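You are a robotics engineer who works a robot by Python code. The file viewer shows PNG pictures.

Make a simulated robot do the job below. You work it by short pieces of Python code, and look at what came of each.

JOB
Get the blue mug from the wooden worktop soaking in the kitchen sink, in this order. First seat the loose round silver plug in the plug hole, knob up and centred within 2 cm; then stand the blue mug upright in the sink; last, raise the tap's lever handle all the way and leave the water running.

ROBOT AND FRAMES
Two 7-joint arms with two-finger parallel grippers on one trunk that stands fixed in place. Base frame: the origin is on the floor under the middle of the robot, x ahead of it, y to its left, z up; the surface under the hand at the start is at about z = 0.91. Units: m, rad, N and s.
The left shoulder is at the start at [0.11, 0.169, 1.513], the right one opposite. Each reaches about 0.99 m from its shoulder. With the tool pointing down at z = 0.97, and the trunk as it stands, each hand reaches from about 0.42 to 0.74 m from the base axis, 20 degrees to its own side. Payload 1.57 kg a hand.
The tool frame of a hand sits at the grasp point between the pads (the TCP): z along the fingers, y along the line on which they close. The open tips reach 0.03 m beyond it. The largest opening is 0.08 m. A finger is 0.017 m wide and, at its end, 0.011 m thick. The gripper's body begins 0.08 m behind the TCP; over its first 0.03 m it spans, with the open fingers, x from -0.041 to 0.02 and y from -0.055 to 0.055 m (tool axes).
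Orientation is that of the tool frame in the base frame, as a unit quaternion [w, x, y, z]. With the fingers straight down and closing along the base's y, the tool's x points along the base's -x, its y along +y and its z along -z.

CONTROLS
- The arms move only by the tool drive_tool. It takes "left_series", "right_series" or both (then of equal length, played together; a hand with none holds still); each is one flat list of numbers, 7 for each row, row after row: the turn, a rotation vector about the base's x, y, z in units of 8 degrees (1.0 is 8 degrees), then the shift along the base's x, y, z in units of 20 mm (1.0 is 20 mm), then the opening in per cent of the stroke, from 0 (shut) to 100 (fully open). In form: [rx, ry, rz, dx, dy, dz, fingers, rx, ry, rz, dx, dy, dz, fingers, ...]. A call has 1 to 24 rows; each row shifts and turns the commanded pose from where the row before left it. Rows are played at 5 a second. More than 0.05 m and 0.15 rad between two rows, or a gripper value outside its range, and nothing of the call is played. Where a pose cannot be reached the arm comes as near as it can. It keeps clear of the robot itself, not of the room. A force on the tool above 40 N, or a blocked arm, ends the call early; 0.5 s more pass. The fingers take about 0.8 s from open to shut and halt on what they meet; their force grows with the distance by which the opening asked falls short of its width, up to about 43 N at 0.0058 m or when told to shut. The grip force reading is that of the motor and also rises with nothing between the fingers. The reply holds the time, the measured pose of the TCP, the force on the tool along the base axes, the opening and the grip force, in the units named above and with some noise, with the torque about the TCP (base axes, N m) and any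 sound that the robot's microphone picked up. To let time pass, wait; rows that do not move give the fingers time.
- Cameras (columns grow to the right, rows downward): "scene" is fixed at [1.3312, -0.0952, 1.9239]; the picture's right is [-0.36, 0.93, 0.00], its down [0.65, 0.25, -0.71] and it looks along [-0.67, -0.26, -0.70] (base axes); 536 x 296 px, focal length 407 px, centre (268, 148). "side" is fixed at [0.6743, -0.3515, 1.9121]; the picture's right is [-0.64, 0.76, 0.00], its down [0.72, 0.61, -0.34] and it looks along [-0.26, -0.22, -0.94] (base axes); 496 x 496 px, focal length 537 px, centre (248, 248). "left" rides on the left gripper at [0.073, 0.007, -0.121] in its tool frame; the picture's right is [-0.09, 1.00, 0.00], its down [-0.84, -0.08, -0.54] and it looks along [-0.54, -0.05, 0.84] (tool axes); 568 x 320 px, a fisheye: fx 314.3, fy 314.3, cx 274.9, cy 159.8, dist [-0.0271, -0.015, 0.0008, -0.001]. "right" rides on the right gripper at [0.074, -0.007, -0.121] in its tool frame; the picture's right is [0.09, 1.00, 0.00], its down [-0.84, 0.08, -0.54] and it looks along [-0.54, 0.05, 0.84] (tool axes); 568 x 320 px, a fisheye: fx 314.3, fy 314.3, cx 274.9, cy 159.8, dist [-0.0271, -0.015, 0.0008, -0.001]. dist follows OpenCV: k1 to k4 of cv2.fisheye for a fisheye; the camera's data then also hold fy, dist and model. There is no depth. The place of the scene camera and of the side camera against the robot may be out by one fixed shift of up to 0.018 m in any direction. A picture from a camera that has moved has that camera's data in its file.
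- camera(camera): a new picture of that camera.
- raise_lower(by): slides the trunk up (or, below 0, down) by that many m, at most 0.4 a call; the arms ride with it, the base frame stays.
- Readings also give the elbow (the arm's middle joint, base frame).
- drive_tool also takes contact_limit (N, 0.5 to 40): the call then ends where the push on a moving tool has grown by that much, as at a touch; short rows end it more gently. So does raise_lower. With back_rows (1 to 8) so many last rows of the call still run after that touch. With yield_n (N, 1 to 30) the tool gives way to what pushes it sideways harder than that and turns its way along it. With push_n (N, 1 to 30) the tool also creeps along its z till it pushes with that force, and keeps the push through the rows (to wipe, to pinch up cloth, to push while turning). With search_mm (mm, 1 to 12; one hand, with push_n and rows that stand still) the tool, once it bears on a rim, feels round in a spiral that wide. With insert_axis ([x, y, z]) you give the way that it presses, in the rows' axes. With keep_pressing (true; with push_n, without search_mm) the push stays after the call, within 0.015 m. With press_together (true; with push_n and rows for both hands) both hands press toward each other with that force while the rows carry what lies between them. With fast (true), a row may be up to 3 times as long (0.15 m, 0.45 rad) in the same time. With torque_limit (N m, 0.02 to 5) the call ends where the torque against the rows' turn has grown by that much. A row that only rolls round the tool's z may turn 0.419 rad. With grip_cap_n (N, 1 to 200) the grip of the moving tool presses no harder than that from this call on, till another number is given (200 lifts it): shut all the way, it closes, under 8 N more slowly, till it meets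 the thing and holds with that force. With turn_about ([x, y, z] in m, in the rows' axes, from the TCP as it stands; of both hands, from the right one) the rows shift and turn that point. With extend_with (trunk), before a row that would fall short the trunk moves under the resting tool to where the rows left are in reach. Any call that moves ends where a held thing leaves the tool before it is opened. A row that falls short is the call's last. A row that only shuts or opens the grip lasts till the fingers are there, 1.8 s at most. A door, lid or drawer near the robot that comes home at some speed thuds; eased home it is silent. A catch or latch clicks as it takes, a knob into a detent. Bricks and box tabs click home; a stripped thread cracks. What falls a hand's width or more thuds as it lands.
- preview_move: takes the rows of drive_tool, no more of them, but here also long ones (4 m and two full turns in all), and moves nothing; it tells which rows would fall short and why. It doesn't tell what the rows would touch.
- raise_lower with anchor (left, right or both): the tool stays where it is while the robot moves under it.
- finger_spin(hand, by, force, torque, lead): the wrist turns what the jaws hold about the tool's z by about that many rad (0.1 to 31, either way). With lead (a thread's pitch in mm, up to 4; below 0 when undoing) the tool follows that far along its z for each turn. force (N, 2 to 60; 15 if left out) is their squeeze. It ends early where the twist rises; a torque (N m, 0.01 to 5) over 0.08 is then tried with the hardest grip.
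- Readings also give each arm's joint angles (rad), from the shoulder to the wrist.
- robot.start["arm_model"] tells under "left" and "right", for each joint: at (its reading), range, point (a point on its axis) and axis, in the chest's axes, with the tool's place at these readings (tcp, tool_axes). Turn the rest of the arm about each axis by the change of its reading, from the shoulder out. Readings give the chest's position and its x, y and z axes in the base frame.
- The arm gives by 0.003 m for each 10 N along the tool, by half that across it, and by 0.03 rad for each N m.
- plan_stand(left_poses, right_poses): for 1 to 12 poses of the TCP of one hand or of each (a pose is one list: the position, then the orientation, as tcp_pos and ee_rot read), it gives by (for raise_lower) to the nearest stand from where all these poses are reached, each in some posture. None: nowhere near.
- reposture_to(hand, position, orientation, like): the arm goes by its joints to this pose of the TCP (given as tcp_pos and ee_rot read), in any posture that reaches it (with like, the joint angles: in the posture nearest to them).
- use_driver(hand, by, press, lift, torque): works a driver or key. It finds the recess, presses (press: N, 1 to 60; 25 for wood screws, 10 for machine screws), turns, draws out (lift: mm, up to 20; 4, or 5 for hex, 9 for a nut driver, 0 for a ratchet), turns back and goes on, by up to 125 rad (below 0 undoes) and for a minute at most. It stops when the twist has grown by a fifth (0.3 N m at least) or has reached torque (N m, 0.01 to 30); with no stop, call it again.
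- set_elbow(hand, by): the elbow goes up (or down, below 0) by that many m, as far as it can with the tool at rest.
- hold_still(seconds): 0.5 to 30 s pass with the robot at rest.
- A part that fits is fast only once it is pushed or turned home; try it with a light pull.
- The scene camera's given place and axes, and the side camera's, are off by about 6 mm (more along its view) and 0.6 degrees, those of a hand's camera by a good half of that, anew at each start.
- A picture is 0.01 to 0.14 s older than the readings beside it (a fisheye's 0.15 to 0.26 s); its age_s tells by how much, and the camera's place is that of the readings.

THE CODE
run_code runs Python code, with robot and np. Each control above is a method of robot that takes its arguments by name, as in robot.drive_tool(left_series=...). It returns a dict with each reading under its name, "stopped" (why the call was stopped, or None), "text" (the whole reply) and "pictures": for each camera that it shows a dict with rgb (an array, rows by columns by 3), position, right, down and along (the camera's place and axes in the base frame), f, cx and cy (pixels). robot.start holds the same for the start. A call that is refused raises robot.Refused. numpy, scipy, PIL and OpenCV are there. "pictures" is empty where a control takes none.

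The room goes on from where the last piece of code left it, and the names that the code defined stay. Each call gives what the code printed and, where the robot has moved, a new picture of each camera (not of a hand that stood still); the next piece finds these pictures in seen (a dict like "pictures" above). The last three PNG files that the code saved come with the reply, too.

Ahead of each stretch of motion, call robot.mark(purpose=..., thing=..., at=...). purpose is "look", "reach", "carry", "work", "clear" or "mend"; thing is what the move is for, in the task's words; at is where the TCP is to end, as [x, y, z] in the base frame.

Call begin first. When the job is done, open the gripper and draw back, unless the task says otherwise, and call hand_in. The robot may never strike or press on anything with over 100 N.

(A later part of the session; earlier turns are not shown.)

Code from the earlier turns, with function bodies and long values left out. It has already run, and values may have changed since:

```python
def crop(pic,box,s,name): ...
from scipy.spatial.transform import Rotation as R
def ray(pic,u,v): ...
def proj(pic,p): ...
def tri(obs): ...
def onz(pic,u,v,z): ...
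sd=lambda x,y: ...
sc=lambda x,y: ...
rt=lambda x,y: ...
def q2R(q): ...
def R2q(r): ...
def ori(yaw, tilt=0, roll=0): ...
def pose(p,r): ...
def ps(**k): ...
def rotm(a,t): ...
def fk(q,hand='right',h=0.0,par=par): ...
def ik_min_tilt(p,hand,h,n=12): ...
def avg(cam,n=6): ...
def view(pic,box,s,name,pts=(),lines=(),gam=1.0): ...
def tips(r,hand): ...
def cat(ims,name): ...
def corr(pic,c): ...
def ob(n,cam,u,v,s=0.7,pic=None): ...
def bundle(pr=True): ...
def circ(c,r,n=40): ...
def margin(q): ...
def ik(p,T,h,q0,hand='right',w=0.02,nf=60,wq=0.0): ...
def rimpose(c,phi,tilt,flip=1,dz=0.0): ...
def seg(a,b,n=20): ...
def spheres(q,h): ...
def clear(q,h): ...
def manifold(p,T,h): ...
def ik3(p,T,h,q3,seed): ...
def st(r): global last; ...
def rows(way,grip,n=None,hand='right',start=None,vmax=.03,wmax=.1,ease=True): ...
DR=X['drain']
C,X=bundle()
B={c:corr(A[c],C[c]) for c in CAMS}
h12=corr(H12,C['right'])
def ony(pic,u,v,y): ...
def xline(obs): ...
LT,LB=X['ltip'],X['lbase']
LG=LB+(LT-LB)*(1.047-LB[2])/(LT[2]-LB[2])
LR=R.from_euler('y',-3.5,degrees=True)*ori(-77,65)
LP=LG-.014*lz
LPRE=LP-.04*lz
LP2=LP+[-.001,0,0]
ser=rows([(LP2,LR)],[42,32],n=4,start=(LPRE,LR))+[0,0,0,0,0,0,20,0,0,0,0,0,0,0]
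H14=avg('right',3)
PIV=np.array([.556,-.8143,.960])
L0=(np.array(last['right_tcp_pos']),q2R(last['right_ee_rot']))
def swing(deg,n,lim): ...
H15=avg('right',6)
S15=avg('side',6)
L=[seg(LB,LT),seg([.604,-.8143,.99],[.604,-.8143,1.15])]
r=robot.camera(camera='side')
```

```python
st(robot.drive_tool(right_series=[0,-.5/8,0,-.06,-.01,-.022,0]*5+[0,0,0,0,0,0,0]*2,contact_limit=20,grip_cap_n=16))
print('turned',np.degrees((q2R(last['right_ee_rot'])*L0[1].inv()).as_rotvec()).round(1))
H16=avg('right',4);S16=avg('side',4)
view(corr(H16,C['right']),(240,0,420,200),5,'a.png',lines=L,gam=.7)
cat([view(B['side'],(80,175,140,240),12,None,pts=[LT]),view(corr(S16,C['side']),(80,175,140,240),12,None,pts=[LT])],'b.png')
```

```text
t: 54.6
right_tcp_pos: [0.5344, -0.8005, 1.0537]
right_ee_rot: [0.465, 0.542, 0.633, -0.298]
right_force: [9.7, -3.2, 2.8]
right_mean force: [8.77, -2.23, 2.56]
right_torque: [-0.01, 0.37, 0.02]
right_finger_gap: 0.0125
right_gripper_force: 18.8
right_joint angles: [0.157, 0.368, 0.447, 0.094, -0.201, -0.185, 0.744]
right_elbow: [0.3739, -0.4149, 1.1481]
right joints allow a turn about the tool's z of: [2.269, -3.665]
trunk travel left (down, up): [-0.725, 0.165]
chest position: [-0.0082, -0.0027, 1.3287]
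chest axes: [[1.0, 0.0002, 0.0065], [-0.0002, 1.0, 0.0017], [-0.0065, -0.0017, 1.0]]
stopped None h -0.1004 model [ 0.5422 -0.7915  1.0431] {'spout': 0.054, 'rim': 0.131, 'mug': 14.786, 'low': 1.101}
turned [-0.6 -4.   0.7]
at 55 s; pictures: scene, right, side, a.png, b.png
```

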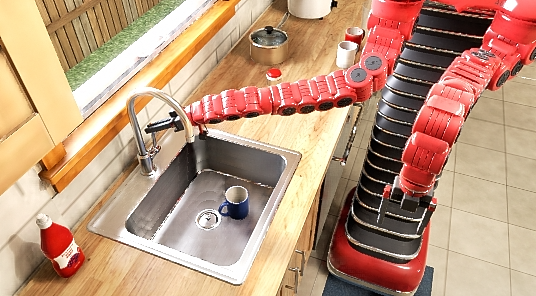

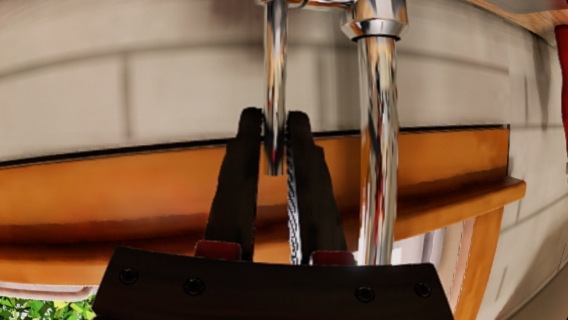

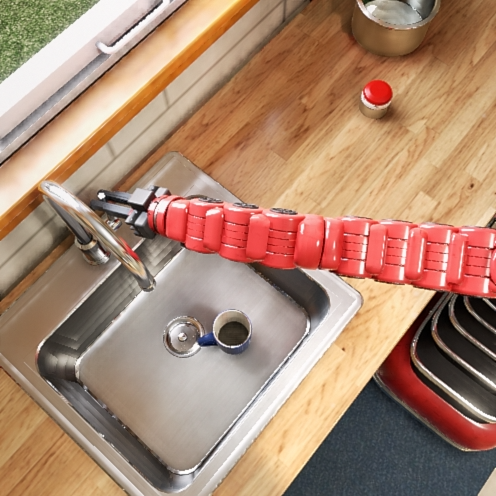

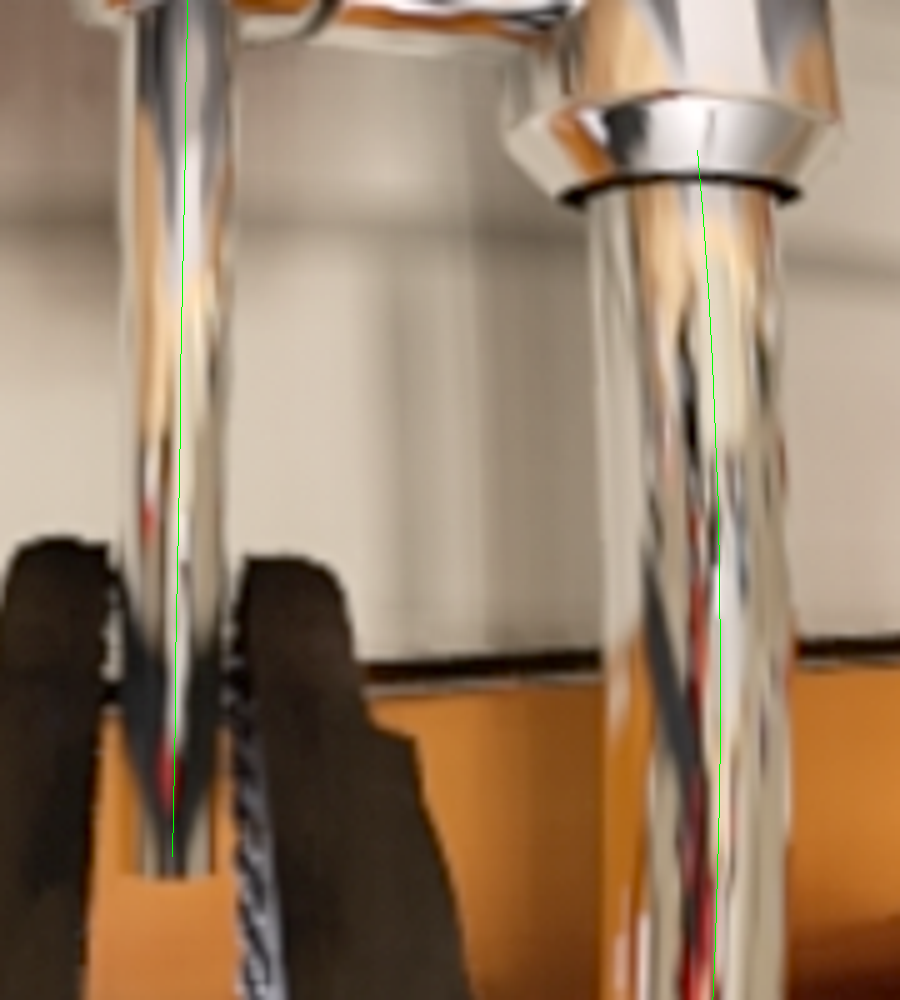

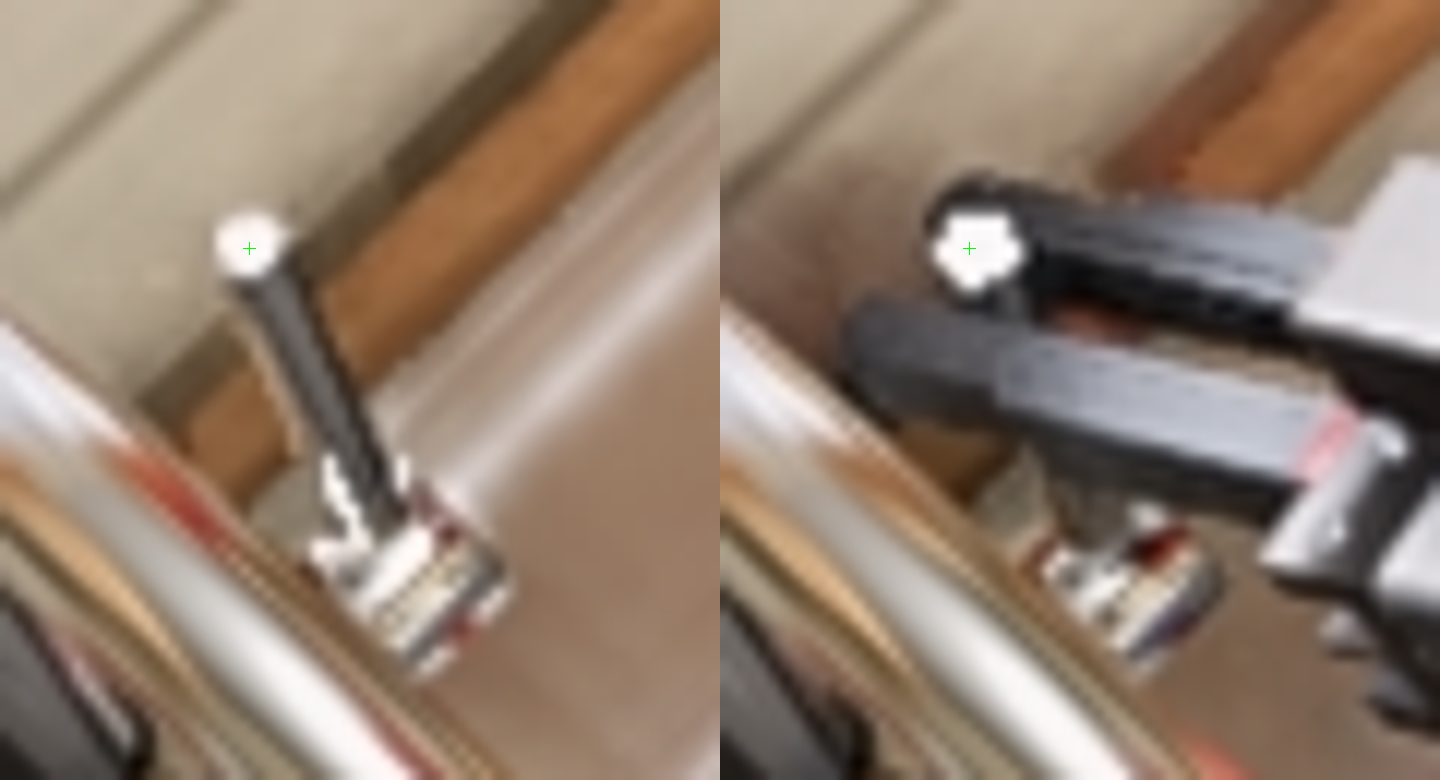

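```python
st(robot.drive_tool(right_series=[0,1.1/8,0,.11,0,.025,0]*5+[0,0,0,0,0,0,0]*2))
print('turned',np.degrees((q2R(last['right_ee_rot'])*L0[1].inv()).as_rotvec()).round(1))
def levtorque():
    F=-np.array(last.get('right_mean force',last['right_force']));return (np.cross(np.array(last['right_tcp_pos'])-PIV,F)-np.array(last['right_torque'])).round(2)
print(levtorque())
S17=avg('side',4)
cat([view(B['side'],(80,175,140,240),12,None,pts=[LT]),view(corr(S17,C['side']),(80,175,140,240),12,None,pts=[LT])],'b.png')
```

```text
t: 56.1
right_tcp_pos: [0.5362, -0.8016, 1.0545]
right_ee_rot: [0.435, 0.538, 0.649, -0.316]
right_force: [-6.3, 2.9, -4.7]
right_mean force: [-5.29, 3.02, -4.69]
right_torque: [0.08, -0.17, -0.07]
right_finger_gap: 0.0114
right_gripper_force: 14.4
right_joint angles: [0.209, 0.389, 0.403, 0.087, -0.321, -0.202, 0.731]
right_elbow: [0.3816, -0.424, 1.156]
right joints allow a turn about the tool's z of: [2.269, -5.411]
trunk travel left (down, up): [-0.725, 0.165]
chest position: [-0.0103, -0.0016, 1.3277]
chest axes: [[1.0, -0.0004, 0.0084], [0.0004, 1.0, 0.0016], [-0.0084, -0.0016, 1.0]]
stopped None h -0.1014 model [ 0.5441 -0.7933  1.0414] {'spout': 0.053, 'rim': 0.132, 'mug': 14.786, 'low': 1.109}
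turned [0.3 0.3 0. ]
[0.26 0.76 0.06]
at 56 s; pictures: scene, right, side, b.png
```

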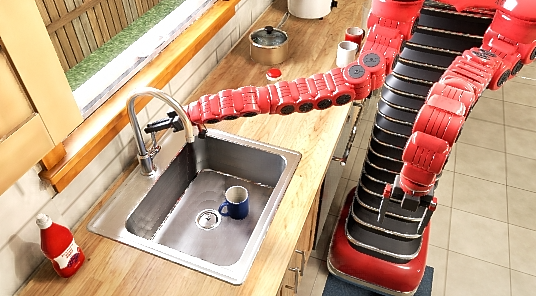

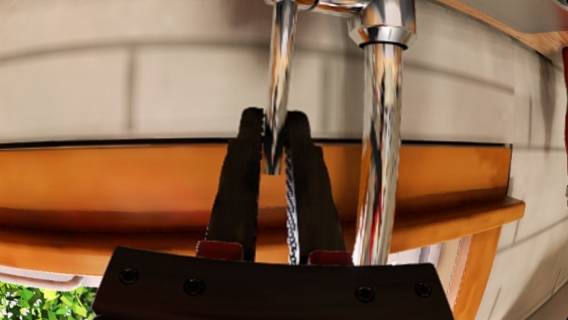

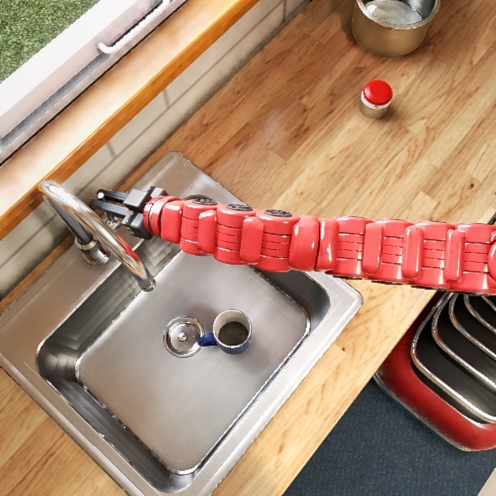

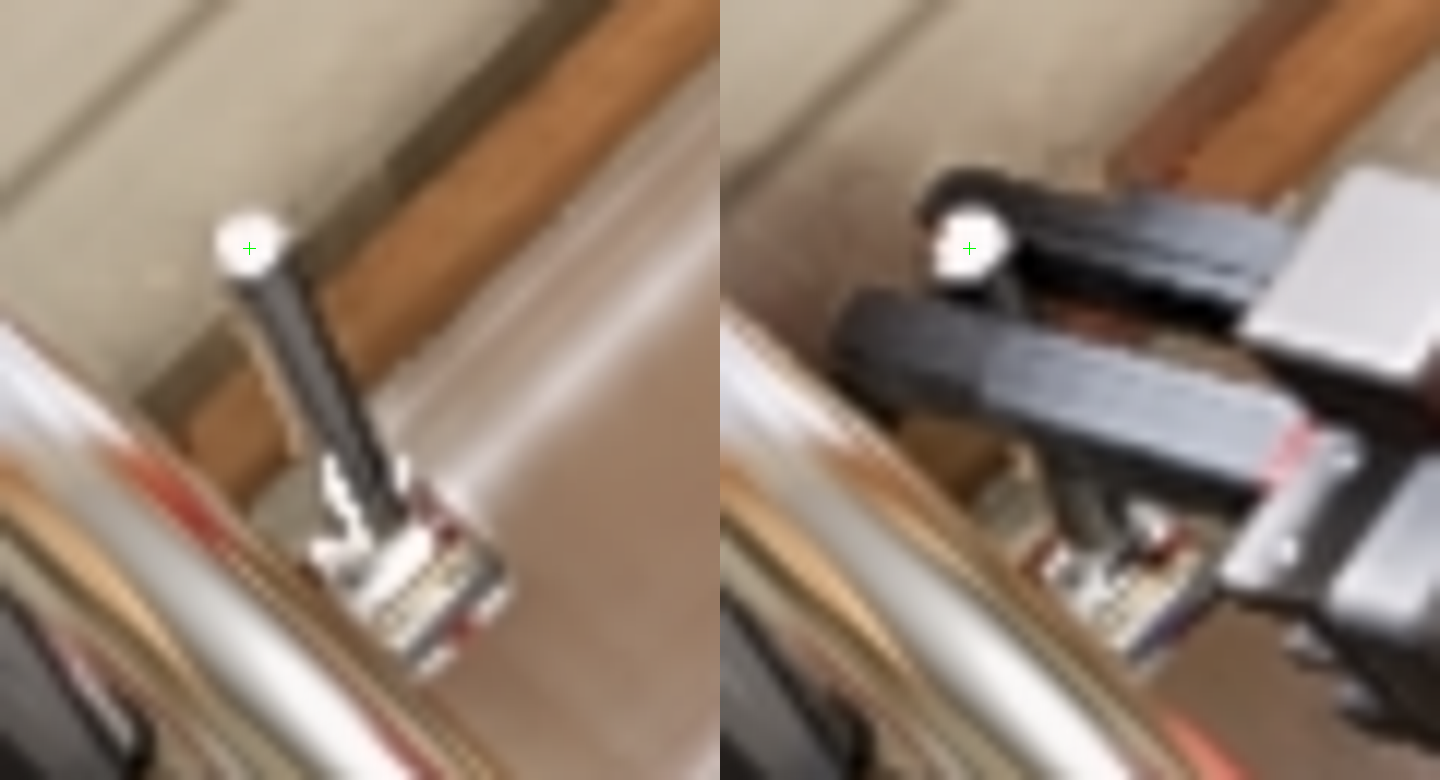

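```python
ROD=(LT-LB)/np.linalg.norm(LT-LB)
GRIP=L0[0]+.014*L0[1].apply([0,0,1])
def levpose(a,k=.35):
    Ra=R.from_euler('x',-a,degrees=True);g=PIV+Ra.apply(GRIP-PIV);rod=Ra.apply(ROD)
    Rt=R.from_euler('x',-a*k,degrees=True)*L0[1];y=Rt.apply([0,1,0]);y2=y-rod*(y@rod-L0[1].apply([0,1,0])@ROD);y2/=np.linalg.norm(y2)
    Rt=R.from_rotvec(np.cross(y,y2))*Rt
    return g-.014*Rt.apply([0,0,1]),Rt
q=np.array(last['right_joint angles'])
for a in (0,15,30,45,60,90):
    p,r_=levpose(a);q,e1,e2=ik(p,r_.as_matrix(),-.101,q,wq=.01);print(a,p.round(3),q.round(2),round(e1,4),clear(q,-.101))
robot.mark(purpose='work',thing="tap's lever handle",at=levpose(30)[0].tolist())
ser=np.array(rows([levpose(a) for a in (5,10,15,20,25)],0,n=9,start=levpose(0),ease=False)).reshape(-1,7)
ser[0,:6]+=[0,-.8/8,0,-.16,.04,-.04]
st(robot.drive_tool(right_series=ser.ravel().tolist(),contact_limit=12,grip_cap_n=12))
print(levtorque())
view(corr(avg('scene',3),C['scene']),(115,80,265,240),6,'a.png',pts=[LT,LB])
view(corr(avg('side',3),C['side']),(70,165,230,360),5,'b.png',pts=[PIV+R.from_euler('x',-a,degrees=True).apply(LT-PIV) for a in (0,10,20,30,40)])
```

```text
0 [ 0.535 -0.803  1.054] [ 0.25  0.39  0.4   0.1  -0.25 -0.21  0.67] 0.0 {'spout': 0.062, 'rim': 0.136, 'mug': 14.786, 'low': 1.11}
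15 [ 0.535 -0.78   1.051] [ 0.18  0.32  0.42  0.16 -0.32 -0.24  0.83] 0.0 {'spout': 0.044, 'rim': 0.138, 'mug': 14.786, 'low': 1.073}
30 [ 0.536 -0.758  1.041] [ 0.16  0.27  0.4   0.19 -0.5  -0.26  1.01] 0.0 {'spout': 0.035, 'rim': 0.132, 'mug': 14.786, 'low': 1.044}
45 [ 0.536 -0.739  1.026] [ 0.15  0.25  0.36  0.2  -0.75 -0.27  1.22] 0.0 {'spout': 0.045, 'rim': 0.111, 'mug': 14.786, 'low': 1.018}
60 [ 0.537 -0.724  1.006] [ 0.15  0.24  0.31  0.17 -1.06 -0.28  1.48] 0.0 {'spout': 0.064, 'rim': 0.087, 'mug': 14.786, 'low': 0.997}
90 [ 0.537 -0.712  0.96 ] [ 0.44  0.31  0.08  0.03 -1.96 -0.35  2.21] 0.0001 {'spout': 0.113, 'rim': 0.02, 'mug': 14.786, 'low': 0.956}
t: 58.5
right_tcp_pos: [0.5367, -0.7654, 1.0441]
right_ee_rot: [0.463, 0.496, 0.623, -0.389]
right_force: [-3.9, -2.7, 1.9]
right_torque: [-0.14, -0.11, -0.03]
right_finger_gap: 0.0114
right_gripper_force: 14.8
right_joint angles: [0.117, 0.286, 0.412, 0.162, -0.518, -0.244, 1.038]
right_elbow: [0.3685, -0.3833, 1.0944]
right joints allow a turn about the tool's z of: [2.094, -5.585]
trunk travel left (down, up): [-0.725, 0.165]
chest position: [-0.0104, -0.0019, 1.3278]
chest axes: [[1.0, -0.0002, 0.0085], [0.0002, 1.0, 0.0018], [-0.0085, -0.0018, 1.0]]
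stopped None h -0.1013 model [ 0.5421 -0.757   1.0282] {'spout': 0.038, 'rim': 0.131, 'mug': 14.786, 'low': 1.049}
[-0.18  0.4  -0.21]
at 61 s; pictures: scene, right, side, a.png, b.png
```

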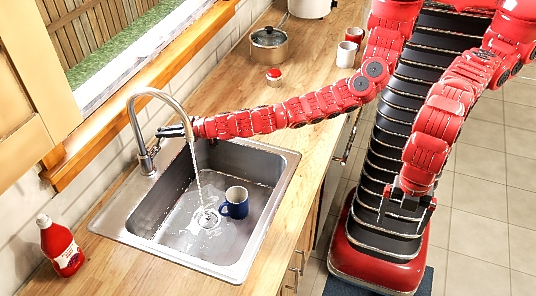

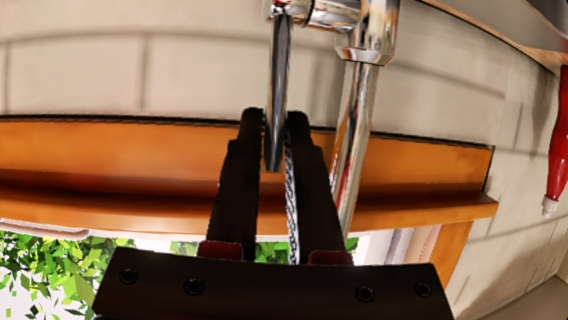

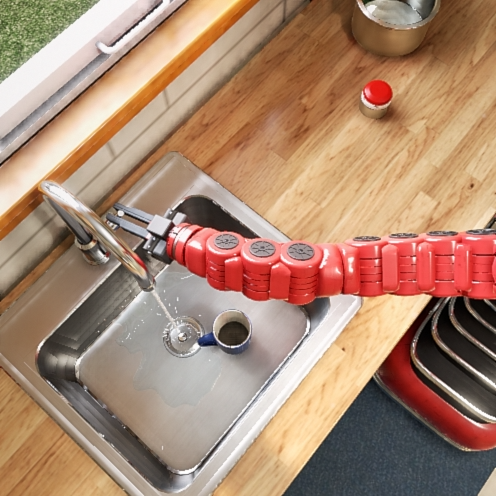

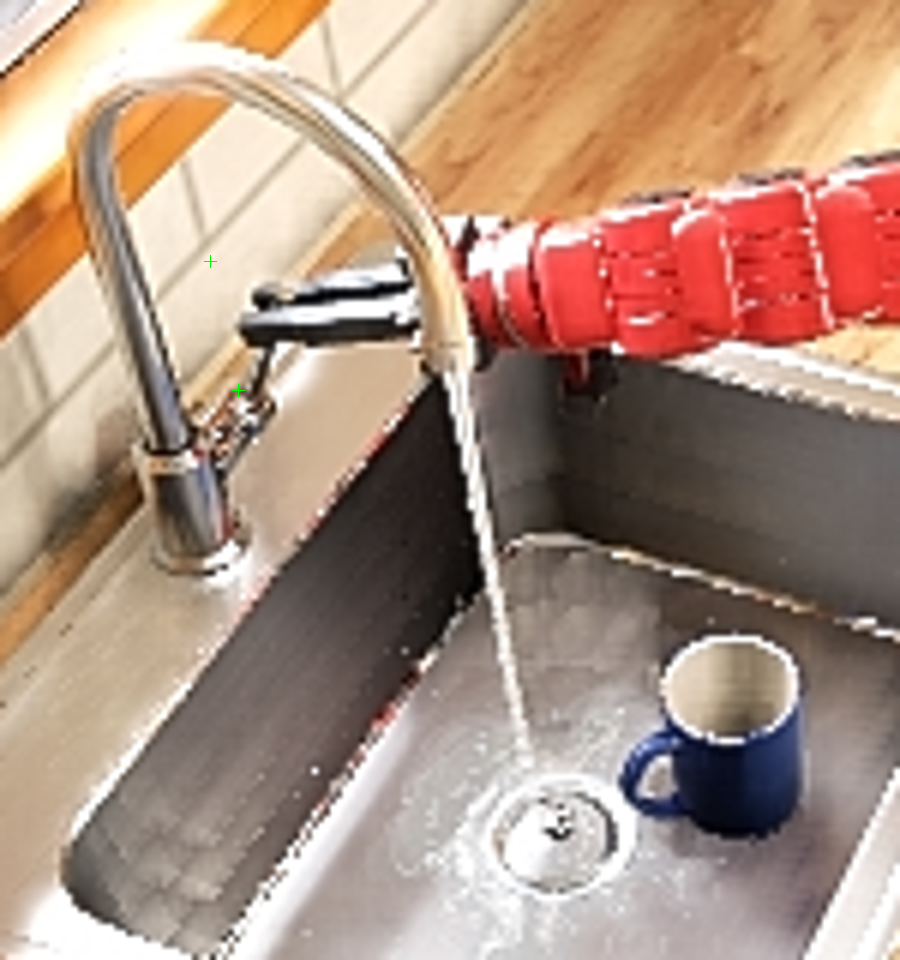

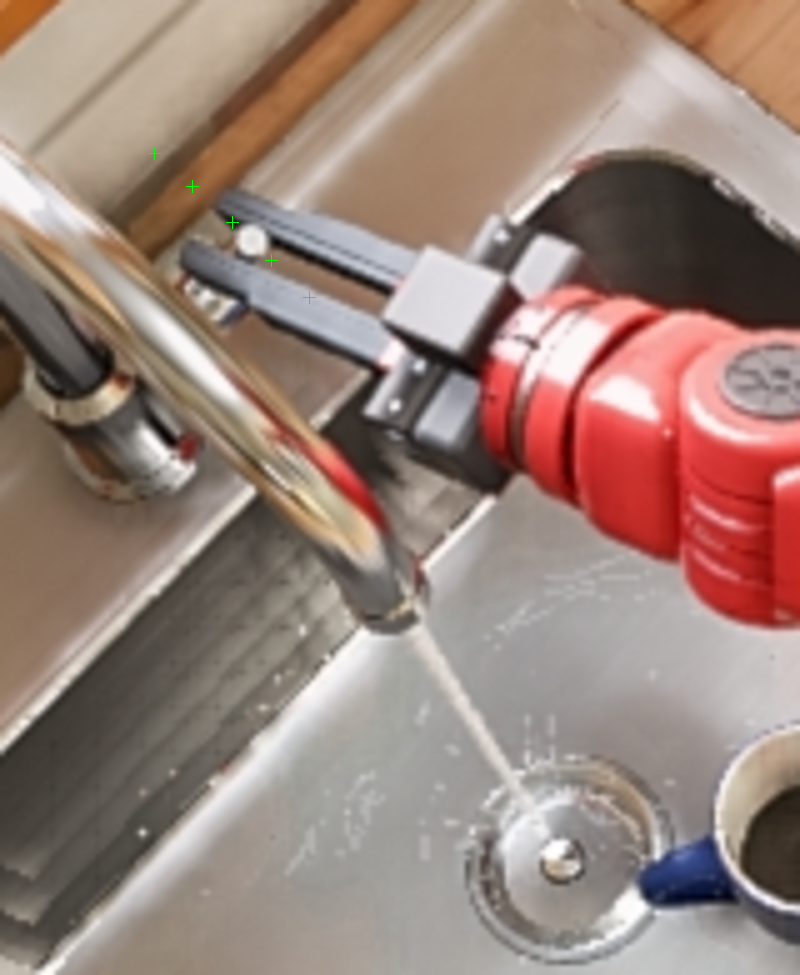

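```python
robot.mark(purpose='work',thing="tap's lever handle",at=levpose(45)[0].tolist())
ser=np.array(rows([levpose(a) for a in (30,35,40,45,50,55,60,65)],0,n=16,start=levpose(25),ease=False)).reshape(-1,7)
ser[:3,3]+=-.03
st(robot.drive_tool(right_series=ser.ravel().tolist(),contact_limit=8))
print(levtorque())
view(corr(avg('side',1),C['side']),(70,165,230,360),5,'b.png',pts=[PIV+R.from_euler('x',-a,degrees=True).apply(LT-PIV) for a in range(0,91,10)])
```

```text
t: 62.9
right_tcp_pos: [0.5374, -0.7485, 1.035]
right_ee_rot: [0.471, 0.478, 0.61, -0.421]
right_force: [-1.0, 3.6, -4.0]
right_torque: [0.23, -0.04, -0.02]
right_finger_gap: 0.0114
right_gripper_force: 14.8
right_joint angles: [0.101, 0.257, 0.396, 0.18, -0.66, -0.258, 1.173]
right_elbow: [0.3562, -0.3737, 1.0736]
right joints allow a turn about the tool's z of: [1.92, -5.585]
trunk travel left (down, up): [-0.725, 0.165]
chest position: [-0.0093, -0.0031, 1.3286]
chest axes: [[1.0, 0.0002, 0.0073], [-0.0002, 1.0, 0.0023], [-0.0073, -0.0023, 1.0]]
stopped in row 7 (right hand): the force on the tool changed by as much as was asked; the commanded pose now lies on the row's line, as far along as the tool got
stopped stopped in row 7 (right hand): the force on the tool changed by as much as was asked; the commanded pose now lies on the row's line, as far along as the tool got h -0.1005 model [ 0.5431 -0.7415  1.0247] {'spout': 0.041, 'rim': 0.121, 'mug': 14.786, 'low': 1.029}
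[0.3  0.19 0.02]
at 63 s; pictures: scene, right, side, b.png
```

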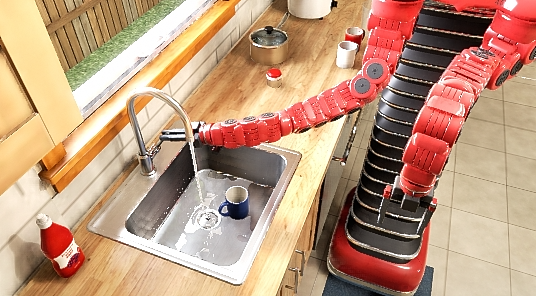

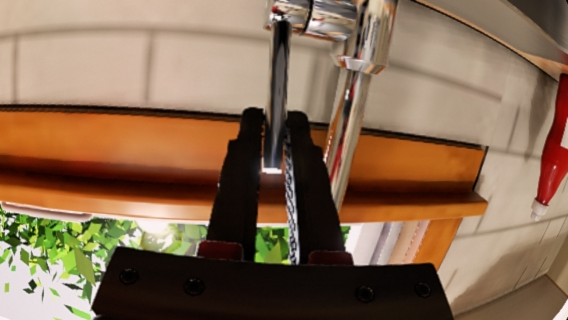

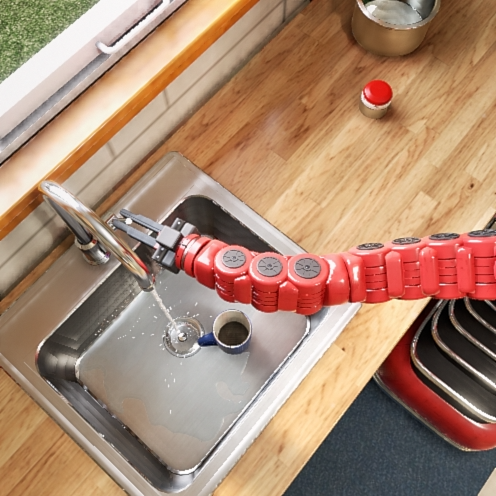

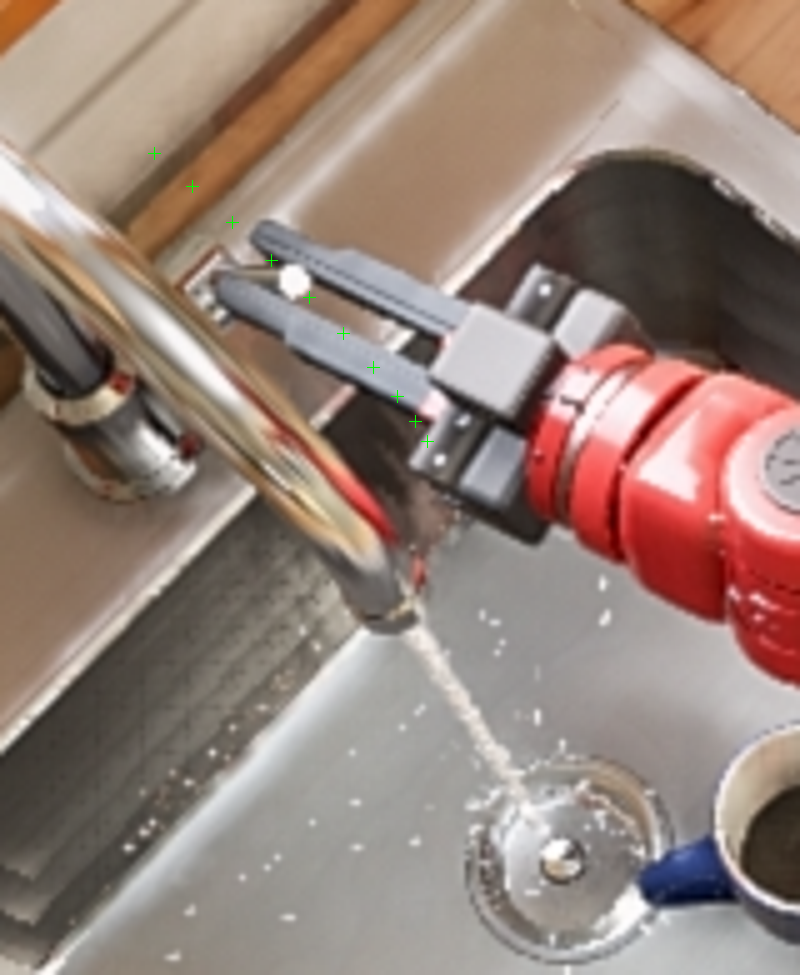

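```python
ser=rows([levpose(a) for a in (39,42)],0,n=4,start=levpose(36),ease=False)+[0,0,0,0,0,0,0]*2
r=robot.drive_tool(right_series=ser);st(r)
print(levtorque())
pic=r['pictures'].get('side') or avg('side',1)
view(corr(pic,C['side']),(70,165,230,360),5,'b.png',pts=[PIV+R.from_euler('x',-a,degrees=True).apply(LT-PIV) for a in range(0,91,10)])
```

```text
t: 68.8
right_tcp_pos: [0.5361, -0.7451, 1.0311]
right_ee_rot: [0.483, 0.47, 0.592, -0.441]
right_force: [0.7, -4.4, 1.0]
right_mean force: [1.39, -4.7, 0.86]
right_torque: [-0.11, -0.34, 0.23]
right_finger_gap: 0.0114
right_gripper_force: 14.5
right_joint angles: [0.106, 0.257, 0.368, 0.168, -0.84, -0.255, 1.318]
right_elbow: [0.365, -0.3678, 1.0645]
right joints allow a turn about the tool's z of: [1.92, -5.585]
trunk travel left (down, up): [-0.725, 0.165]
chest position: [-0.0106, -0.0025, 1.3286]
chest axes: [[1.0, 0.0, 0.008], [0.0, 1.0, 0.0018], [-0.008, -0.0018, 1.0]]
stopped None h -0.1005 model [ 0.545  -0.7367  1.0179] {'spout': 0.049, 'rim': 0.112, 'mug': 14.786, 'low': 1.019}
[-0.28  0.22 -0.23]
at 69 s; pictures: scene, right, side, b.png
```

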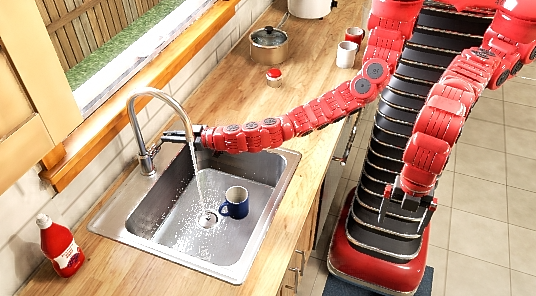

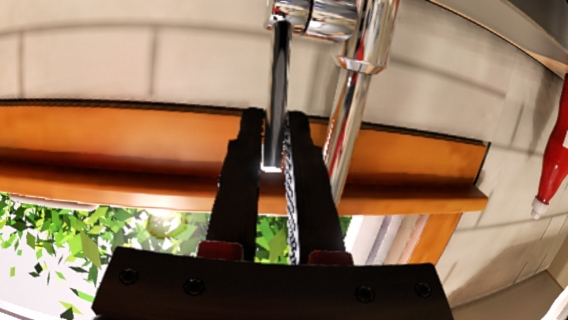

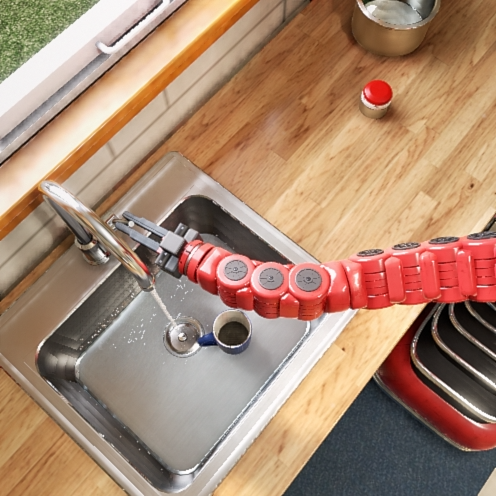

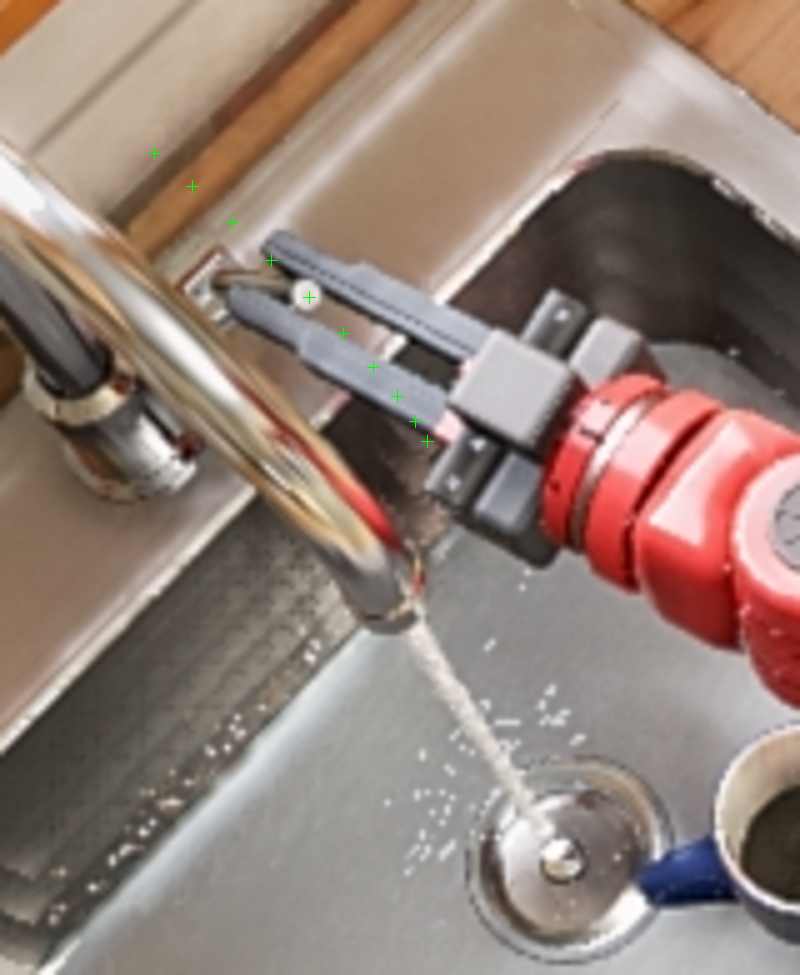

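```python
a=42
while a<72:
    ser=rows([levpose(a+3),levpose(a+6)],0,n=3,start=levpose(a),ease=False)
    r=robot.drive_tool(right_series=ser);last=r;a+=6
    tq=levtorque();print(a,r['t'],r['right_tcp_pos'],levpose(a)[0].round(4),r['right_force'],tq,r['stopped'])
    if tq[0]<-.6 or r['stopped'] or np.linalg.norm(r['right_force'])>14: break
st(r)
pic=r['pictures'].get('side') or avg('side',1)
view(corr(pic,C['side']),(70,165,230,360),5,'b.png',pts=[PIV+R.from_euler('x',-a_,degrees=True).apply(LT-PIV) for a_ in range(0,91,10)])
```

```text
48 74.6 [0.5357, -0.7386, 1.027] [ 0.5362 -0.7356  1.0222] [-1.9, -11.3, 7.4] [-1.22  0.22 -0.48] None
t: 74.6
right_tcp_pos: [0.5357, -0.7386, 1.027]
right_ee_rot: [0.486, 0.464, 0.583, -0.457]
right_force: [-1.9, -11.3, 7.4]
right_torque: [-0.1, -0.24, 0.11]
right_finger_gap: 0.0122
right_gripper_force: 14.1
right_joint angles: [0.108, 0.257, 0.349, 0.159, -0.967, -0.26, 1.41]
right_elbow: [0.3676, -0.3617, 1.0576]
right joints allow a turn about the tool's z of: [1.745, -5.585]
trunk travel left (down, up): [-0.725, 0.165]
chest position: [-0.0122, -0.0027, 1.3283]
chest axes: [[1.0, -0.0002, 0.0091], [0.0002, 1.0, 0.002], [-0.0091, -0.002, 1.0]]
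stopped None h -0.1008 model [ 0.5436 -0.7326  1.0127] {'spout': 0.055, 'rim': 0.103, 'mug': 14.786, 'low': 1.012}
at 75 s; pictures: scene, right, side, b.png
```

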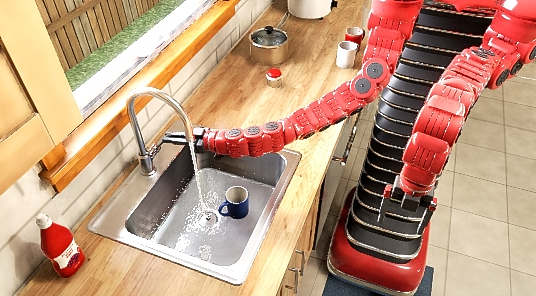

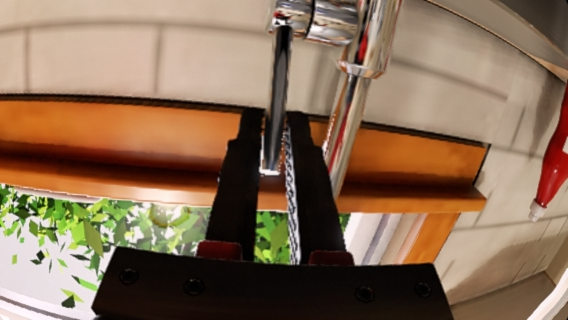

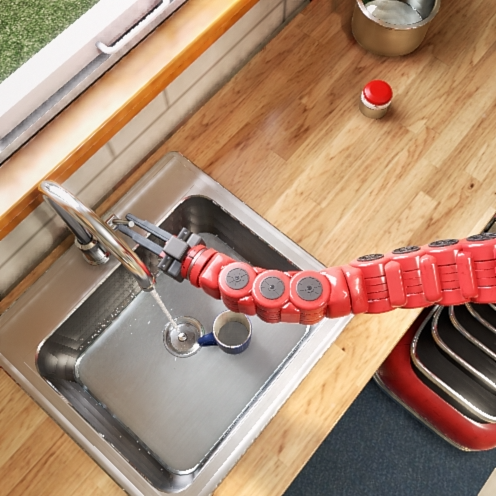

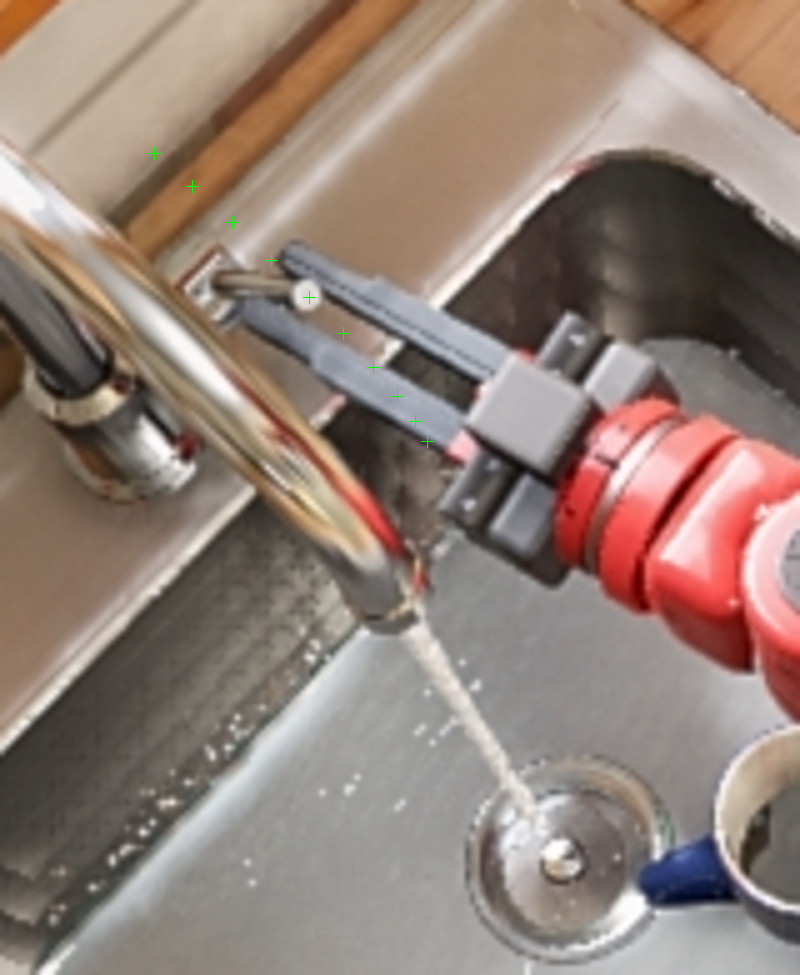

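```python
pc,rc=levpose(48);END=np.array([.42,-.62,1.09])
robot.mark(purpose='clear',thing="tap's lever handle",at=END.tolist())
ser=[0,0,0,0,0,0,28,0,0,0,0,0,0,42,0,0,0,0,0,0,45,0,0,0,0,0,0,45]+rows([(pc-.035*rc.apply([0,0,1])+[-.003,0,.005],rc),(END,ori(-66,55))],[45,45,100],start=(pc,rc),vmax=.025,wmax=.08)
t=robot.preview_move(right_series=ser)['text'];print(t)
if t.startswith('every'):
    st(robot.drive_tool(right_series=ser))
    sp=corr(avg('side',1),C['side']);np_=corr(avg('scene',1),C['scene'])
    mc=np.array([.5385,-.5245,.834]);Lm=[circ(mc,.039),circ(mc-[0,0,.09],.038),circ(DR,.046),circ(np.r_[DR[:2],.76],.02)]
    view(sp,(70,165,270,375),5,'a.png',pts=[PIV+R.from_euler('x',-40,degrees=True).apply(LT-PIV)],lines=Lm)
    view(np_,(115,80,285,250),6,'b.png',lines=Lm)
```

```text
every row is in reach
t: 81.2
right_tcp_pos: [0.42, -0.6212, 1.0918]
right_ee_rot: [0.393, 0.477, 0.74, -0.264]
right_force: [-0.1, 0.4, 0.7]
right_torque: [0.02, 0.02, 0.0]
right_finger_gap: 0.0798
right_gripper_force: 0.1
right_joint angles: [0.805, 0.136, 0.272, 0.611, 0.182, -0.637, 0.517]
right_elbow: [0.2236, -0.3907, 1.0825]
right joints allow a turn about the tool's z of: [3.491, -4.014]
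trunk travel left (down, up): [-0.725, 0.165]
chest position: [-0.0117, -0.0008, 1.3281]
chest axes: [[1.0, 0.0, 0.0084], [0.0, 1.0, 0.0013], [-0.0084, -0.0013, 1.0]]
stopped None h -0.101 model [ 0.4262 -0.6115  1.081 ] {'spout': 0.165, 'rim': 0.152, 'mug': 14.786, 'low': 0.995}
at 82 s; pictures: scene, right, left, side, a.png, b.png
```

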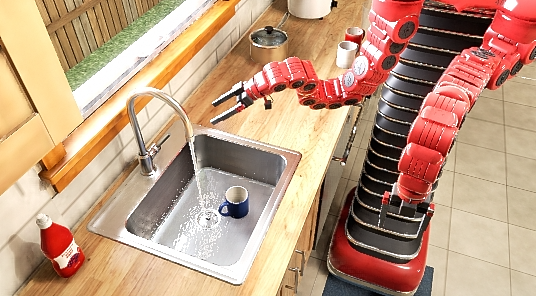

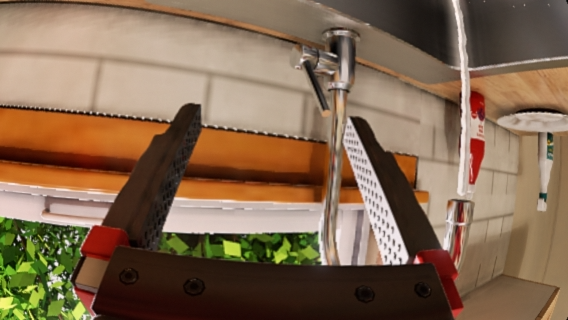

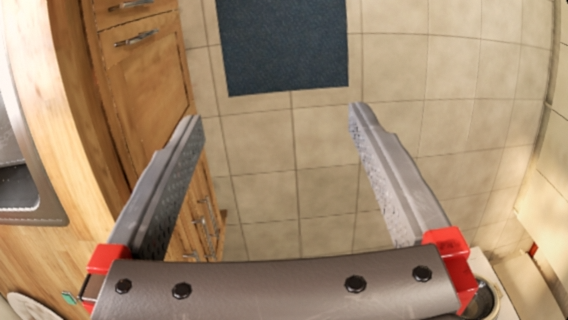

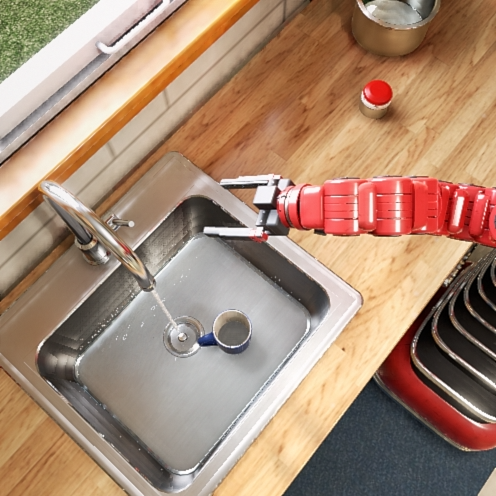

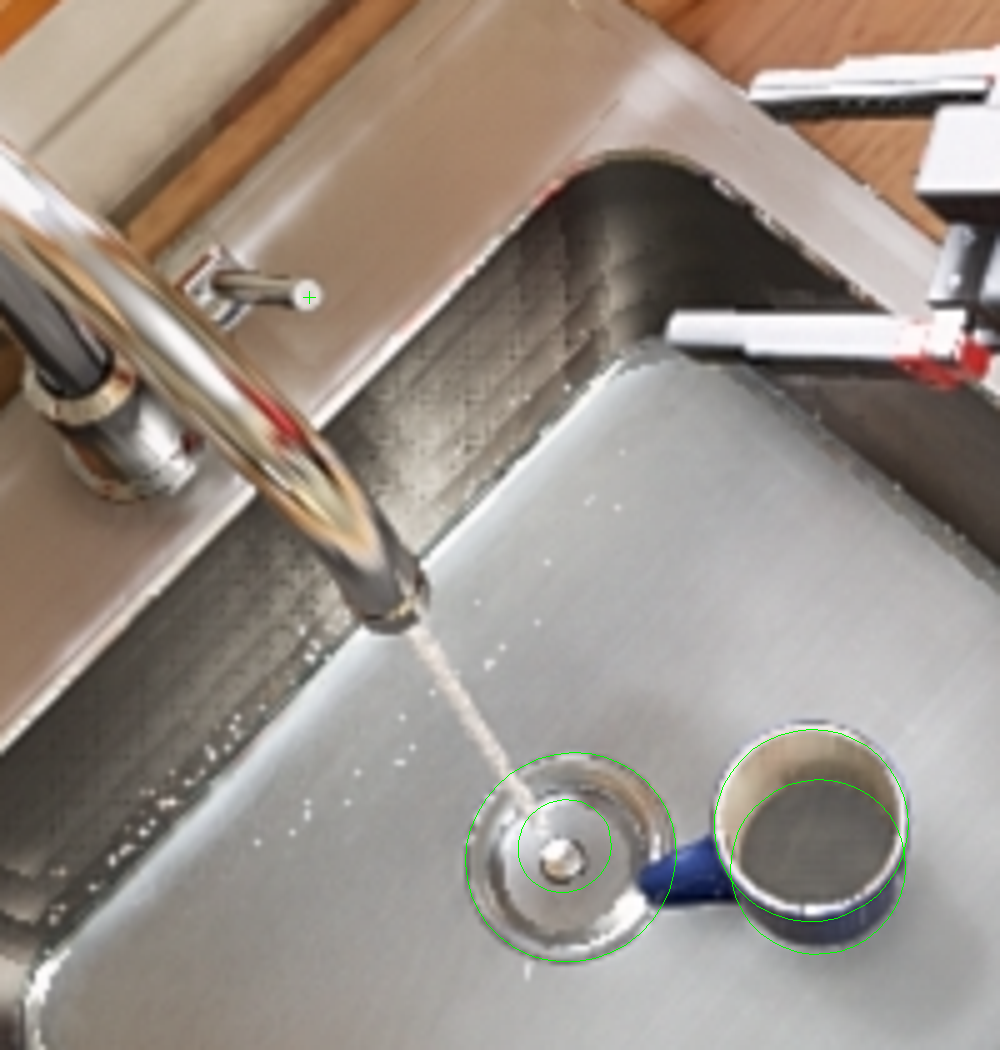

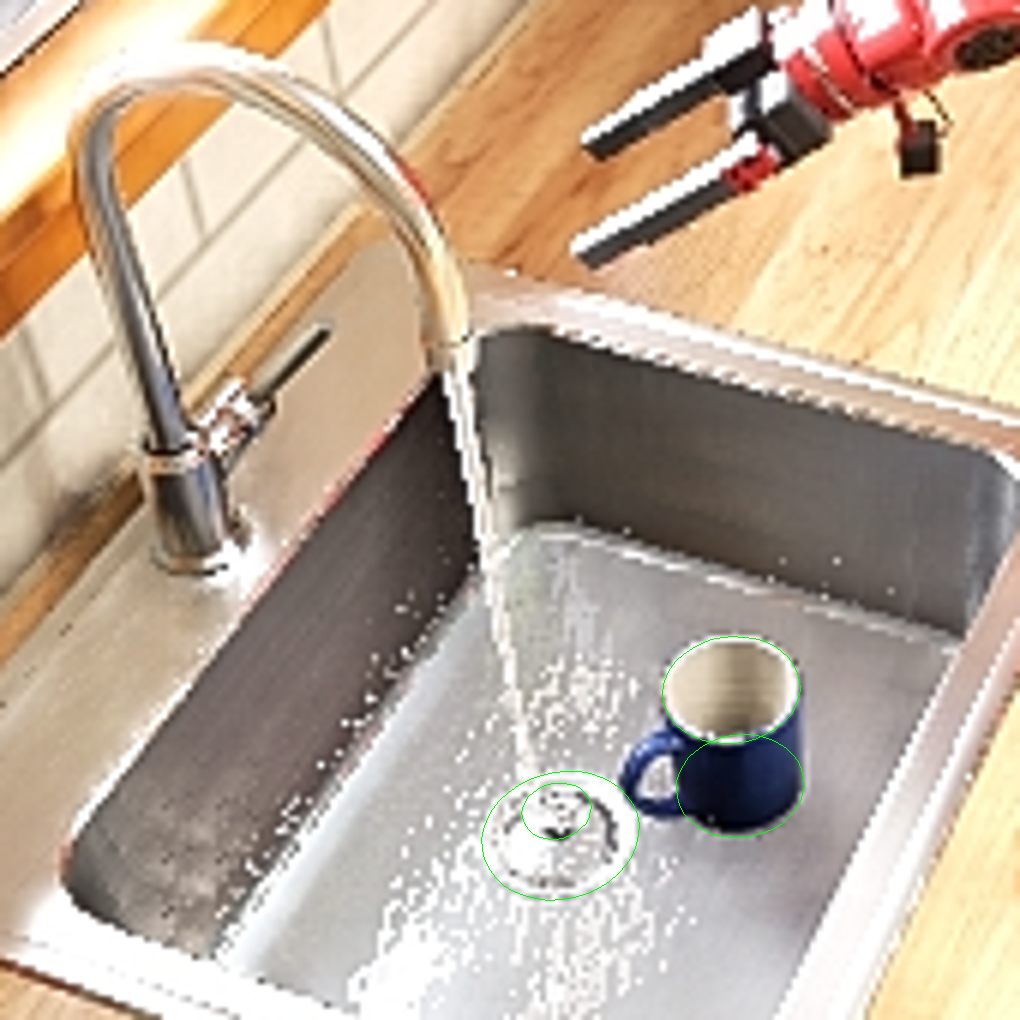

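Request:
hand_in()

```text
Handed in.
```

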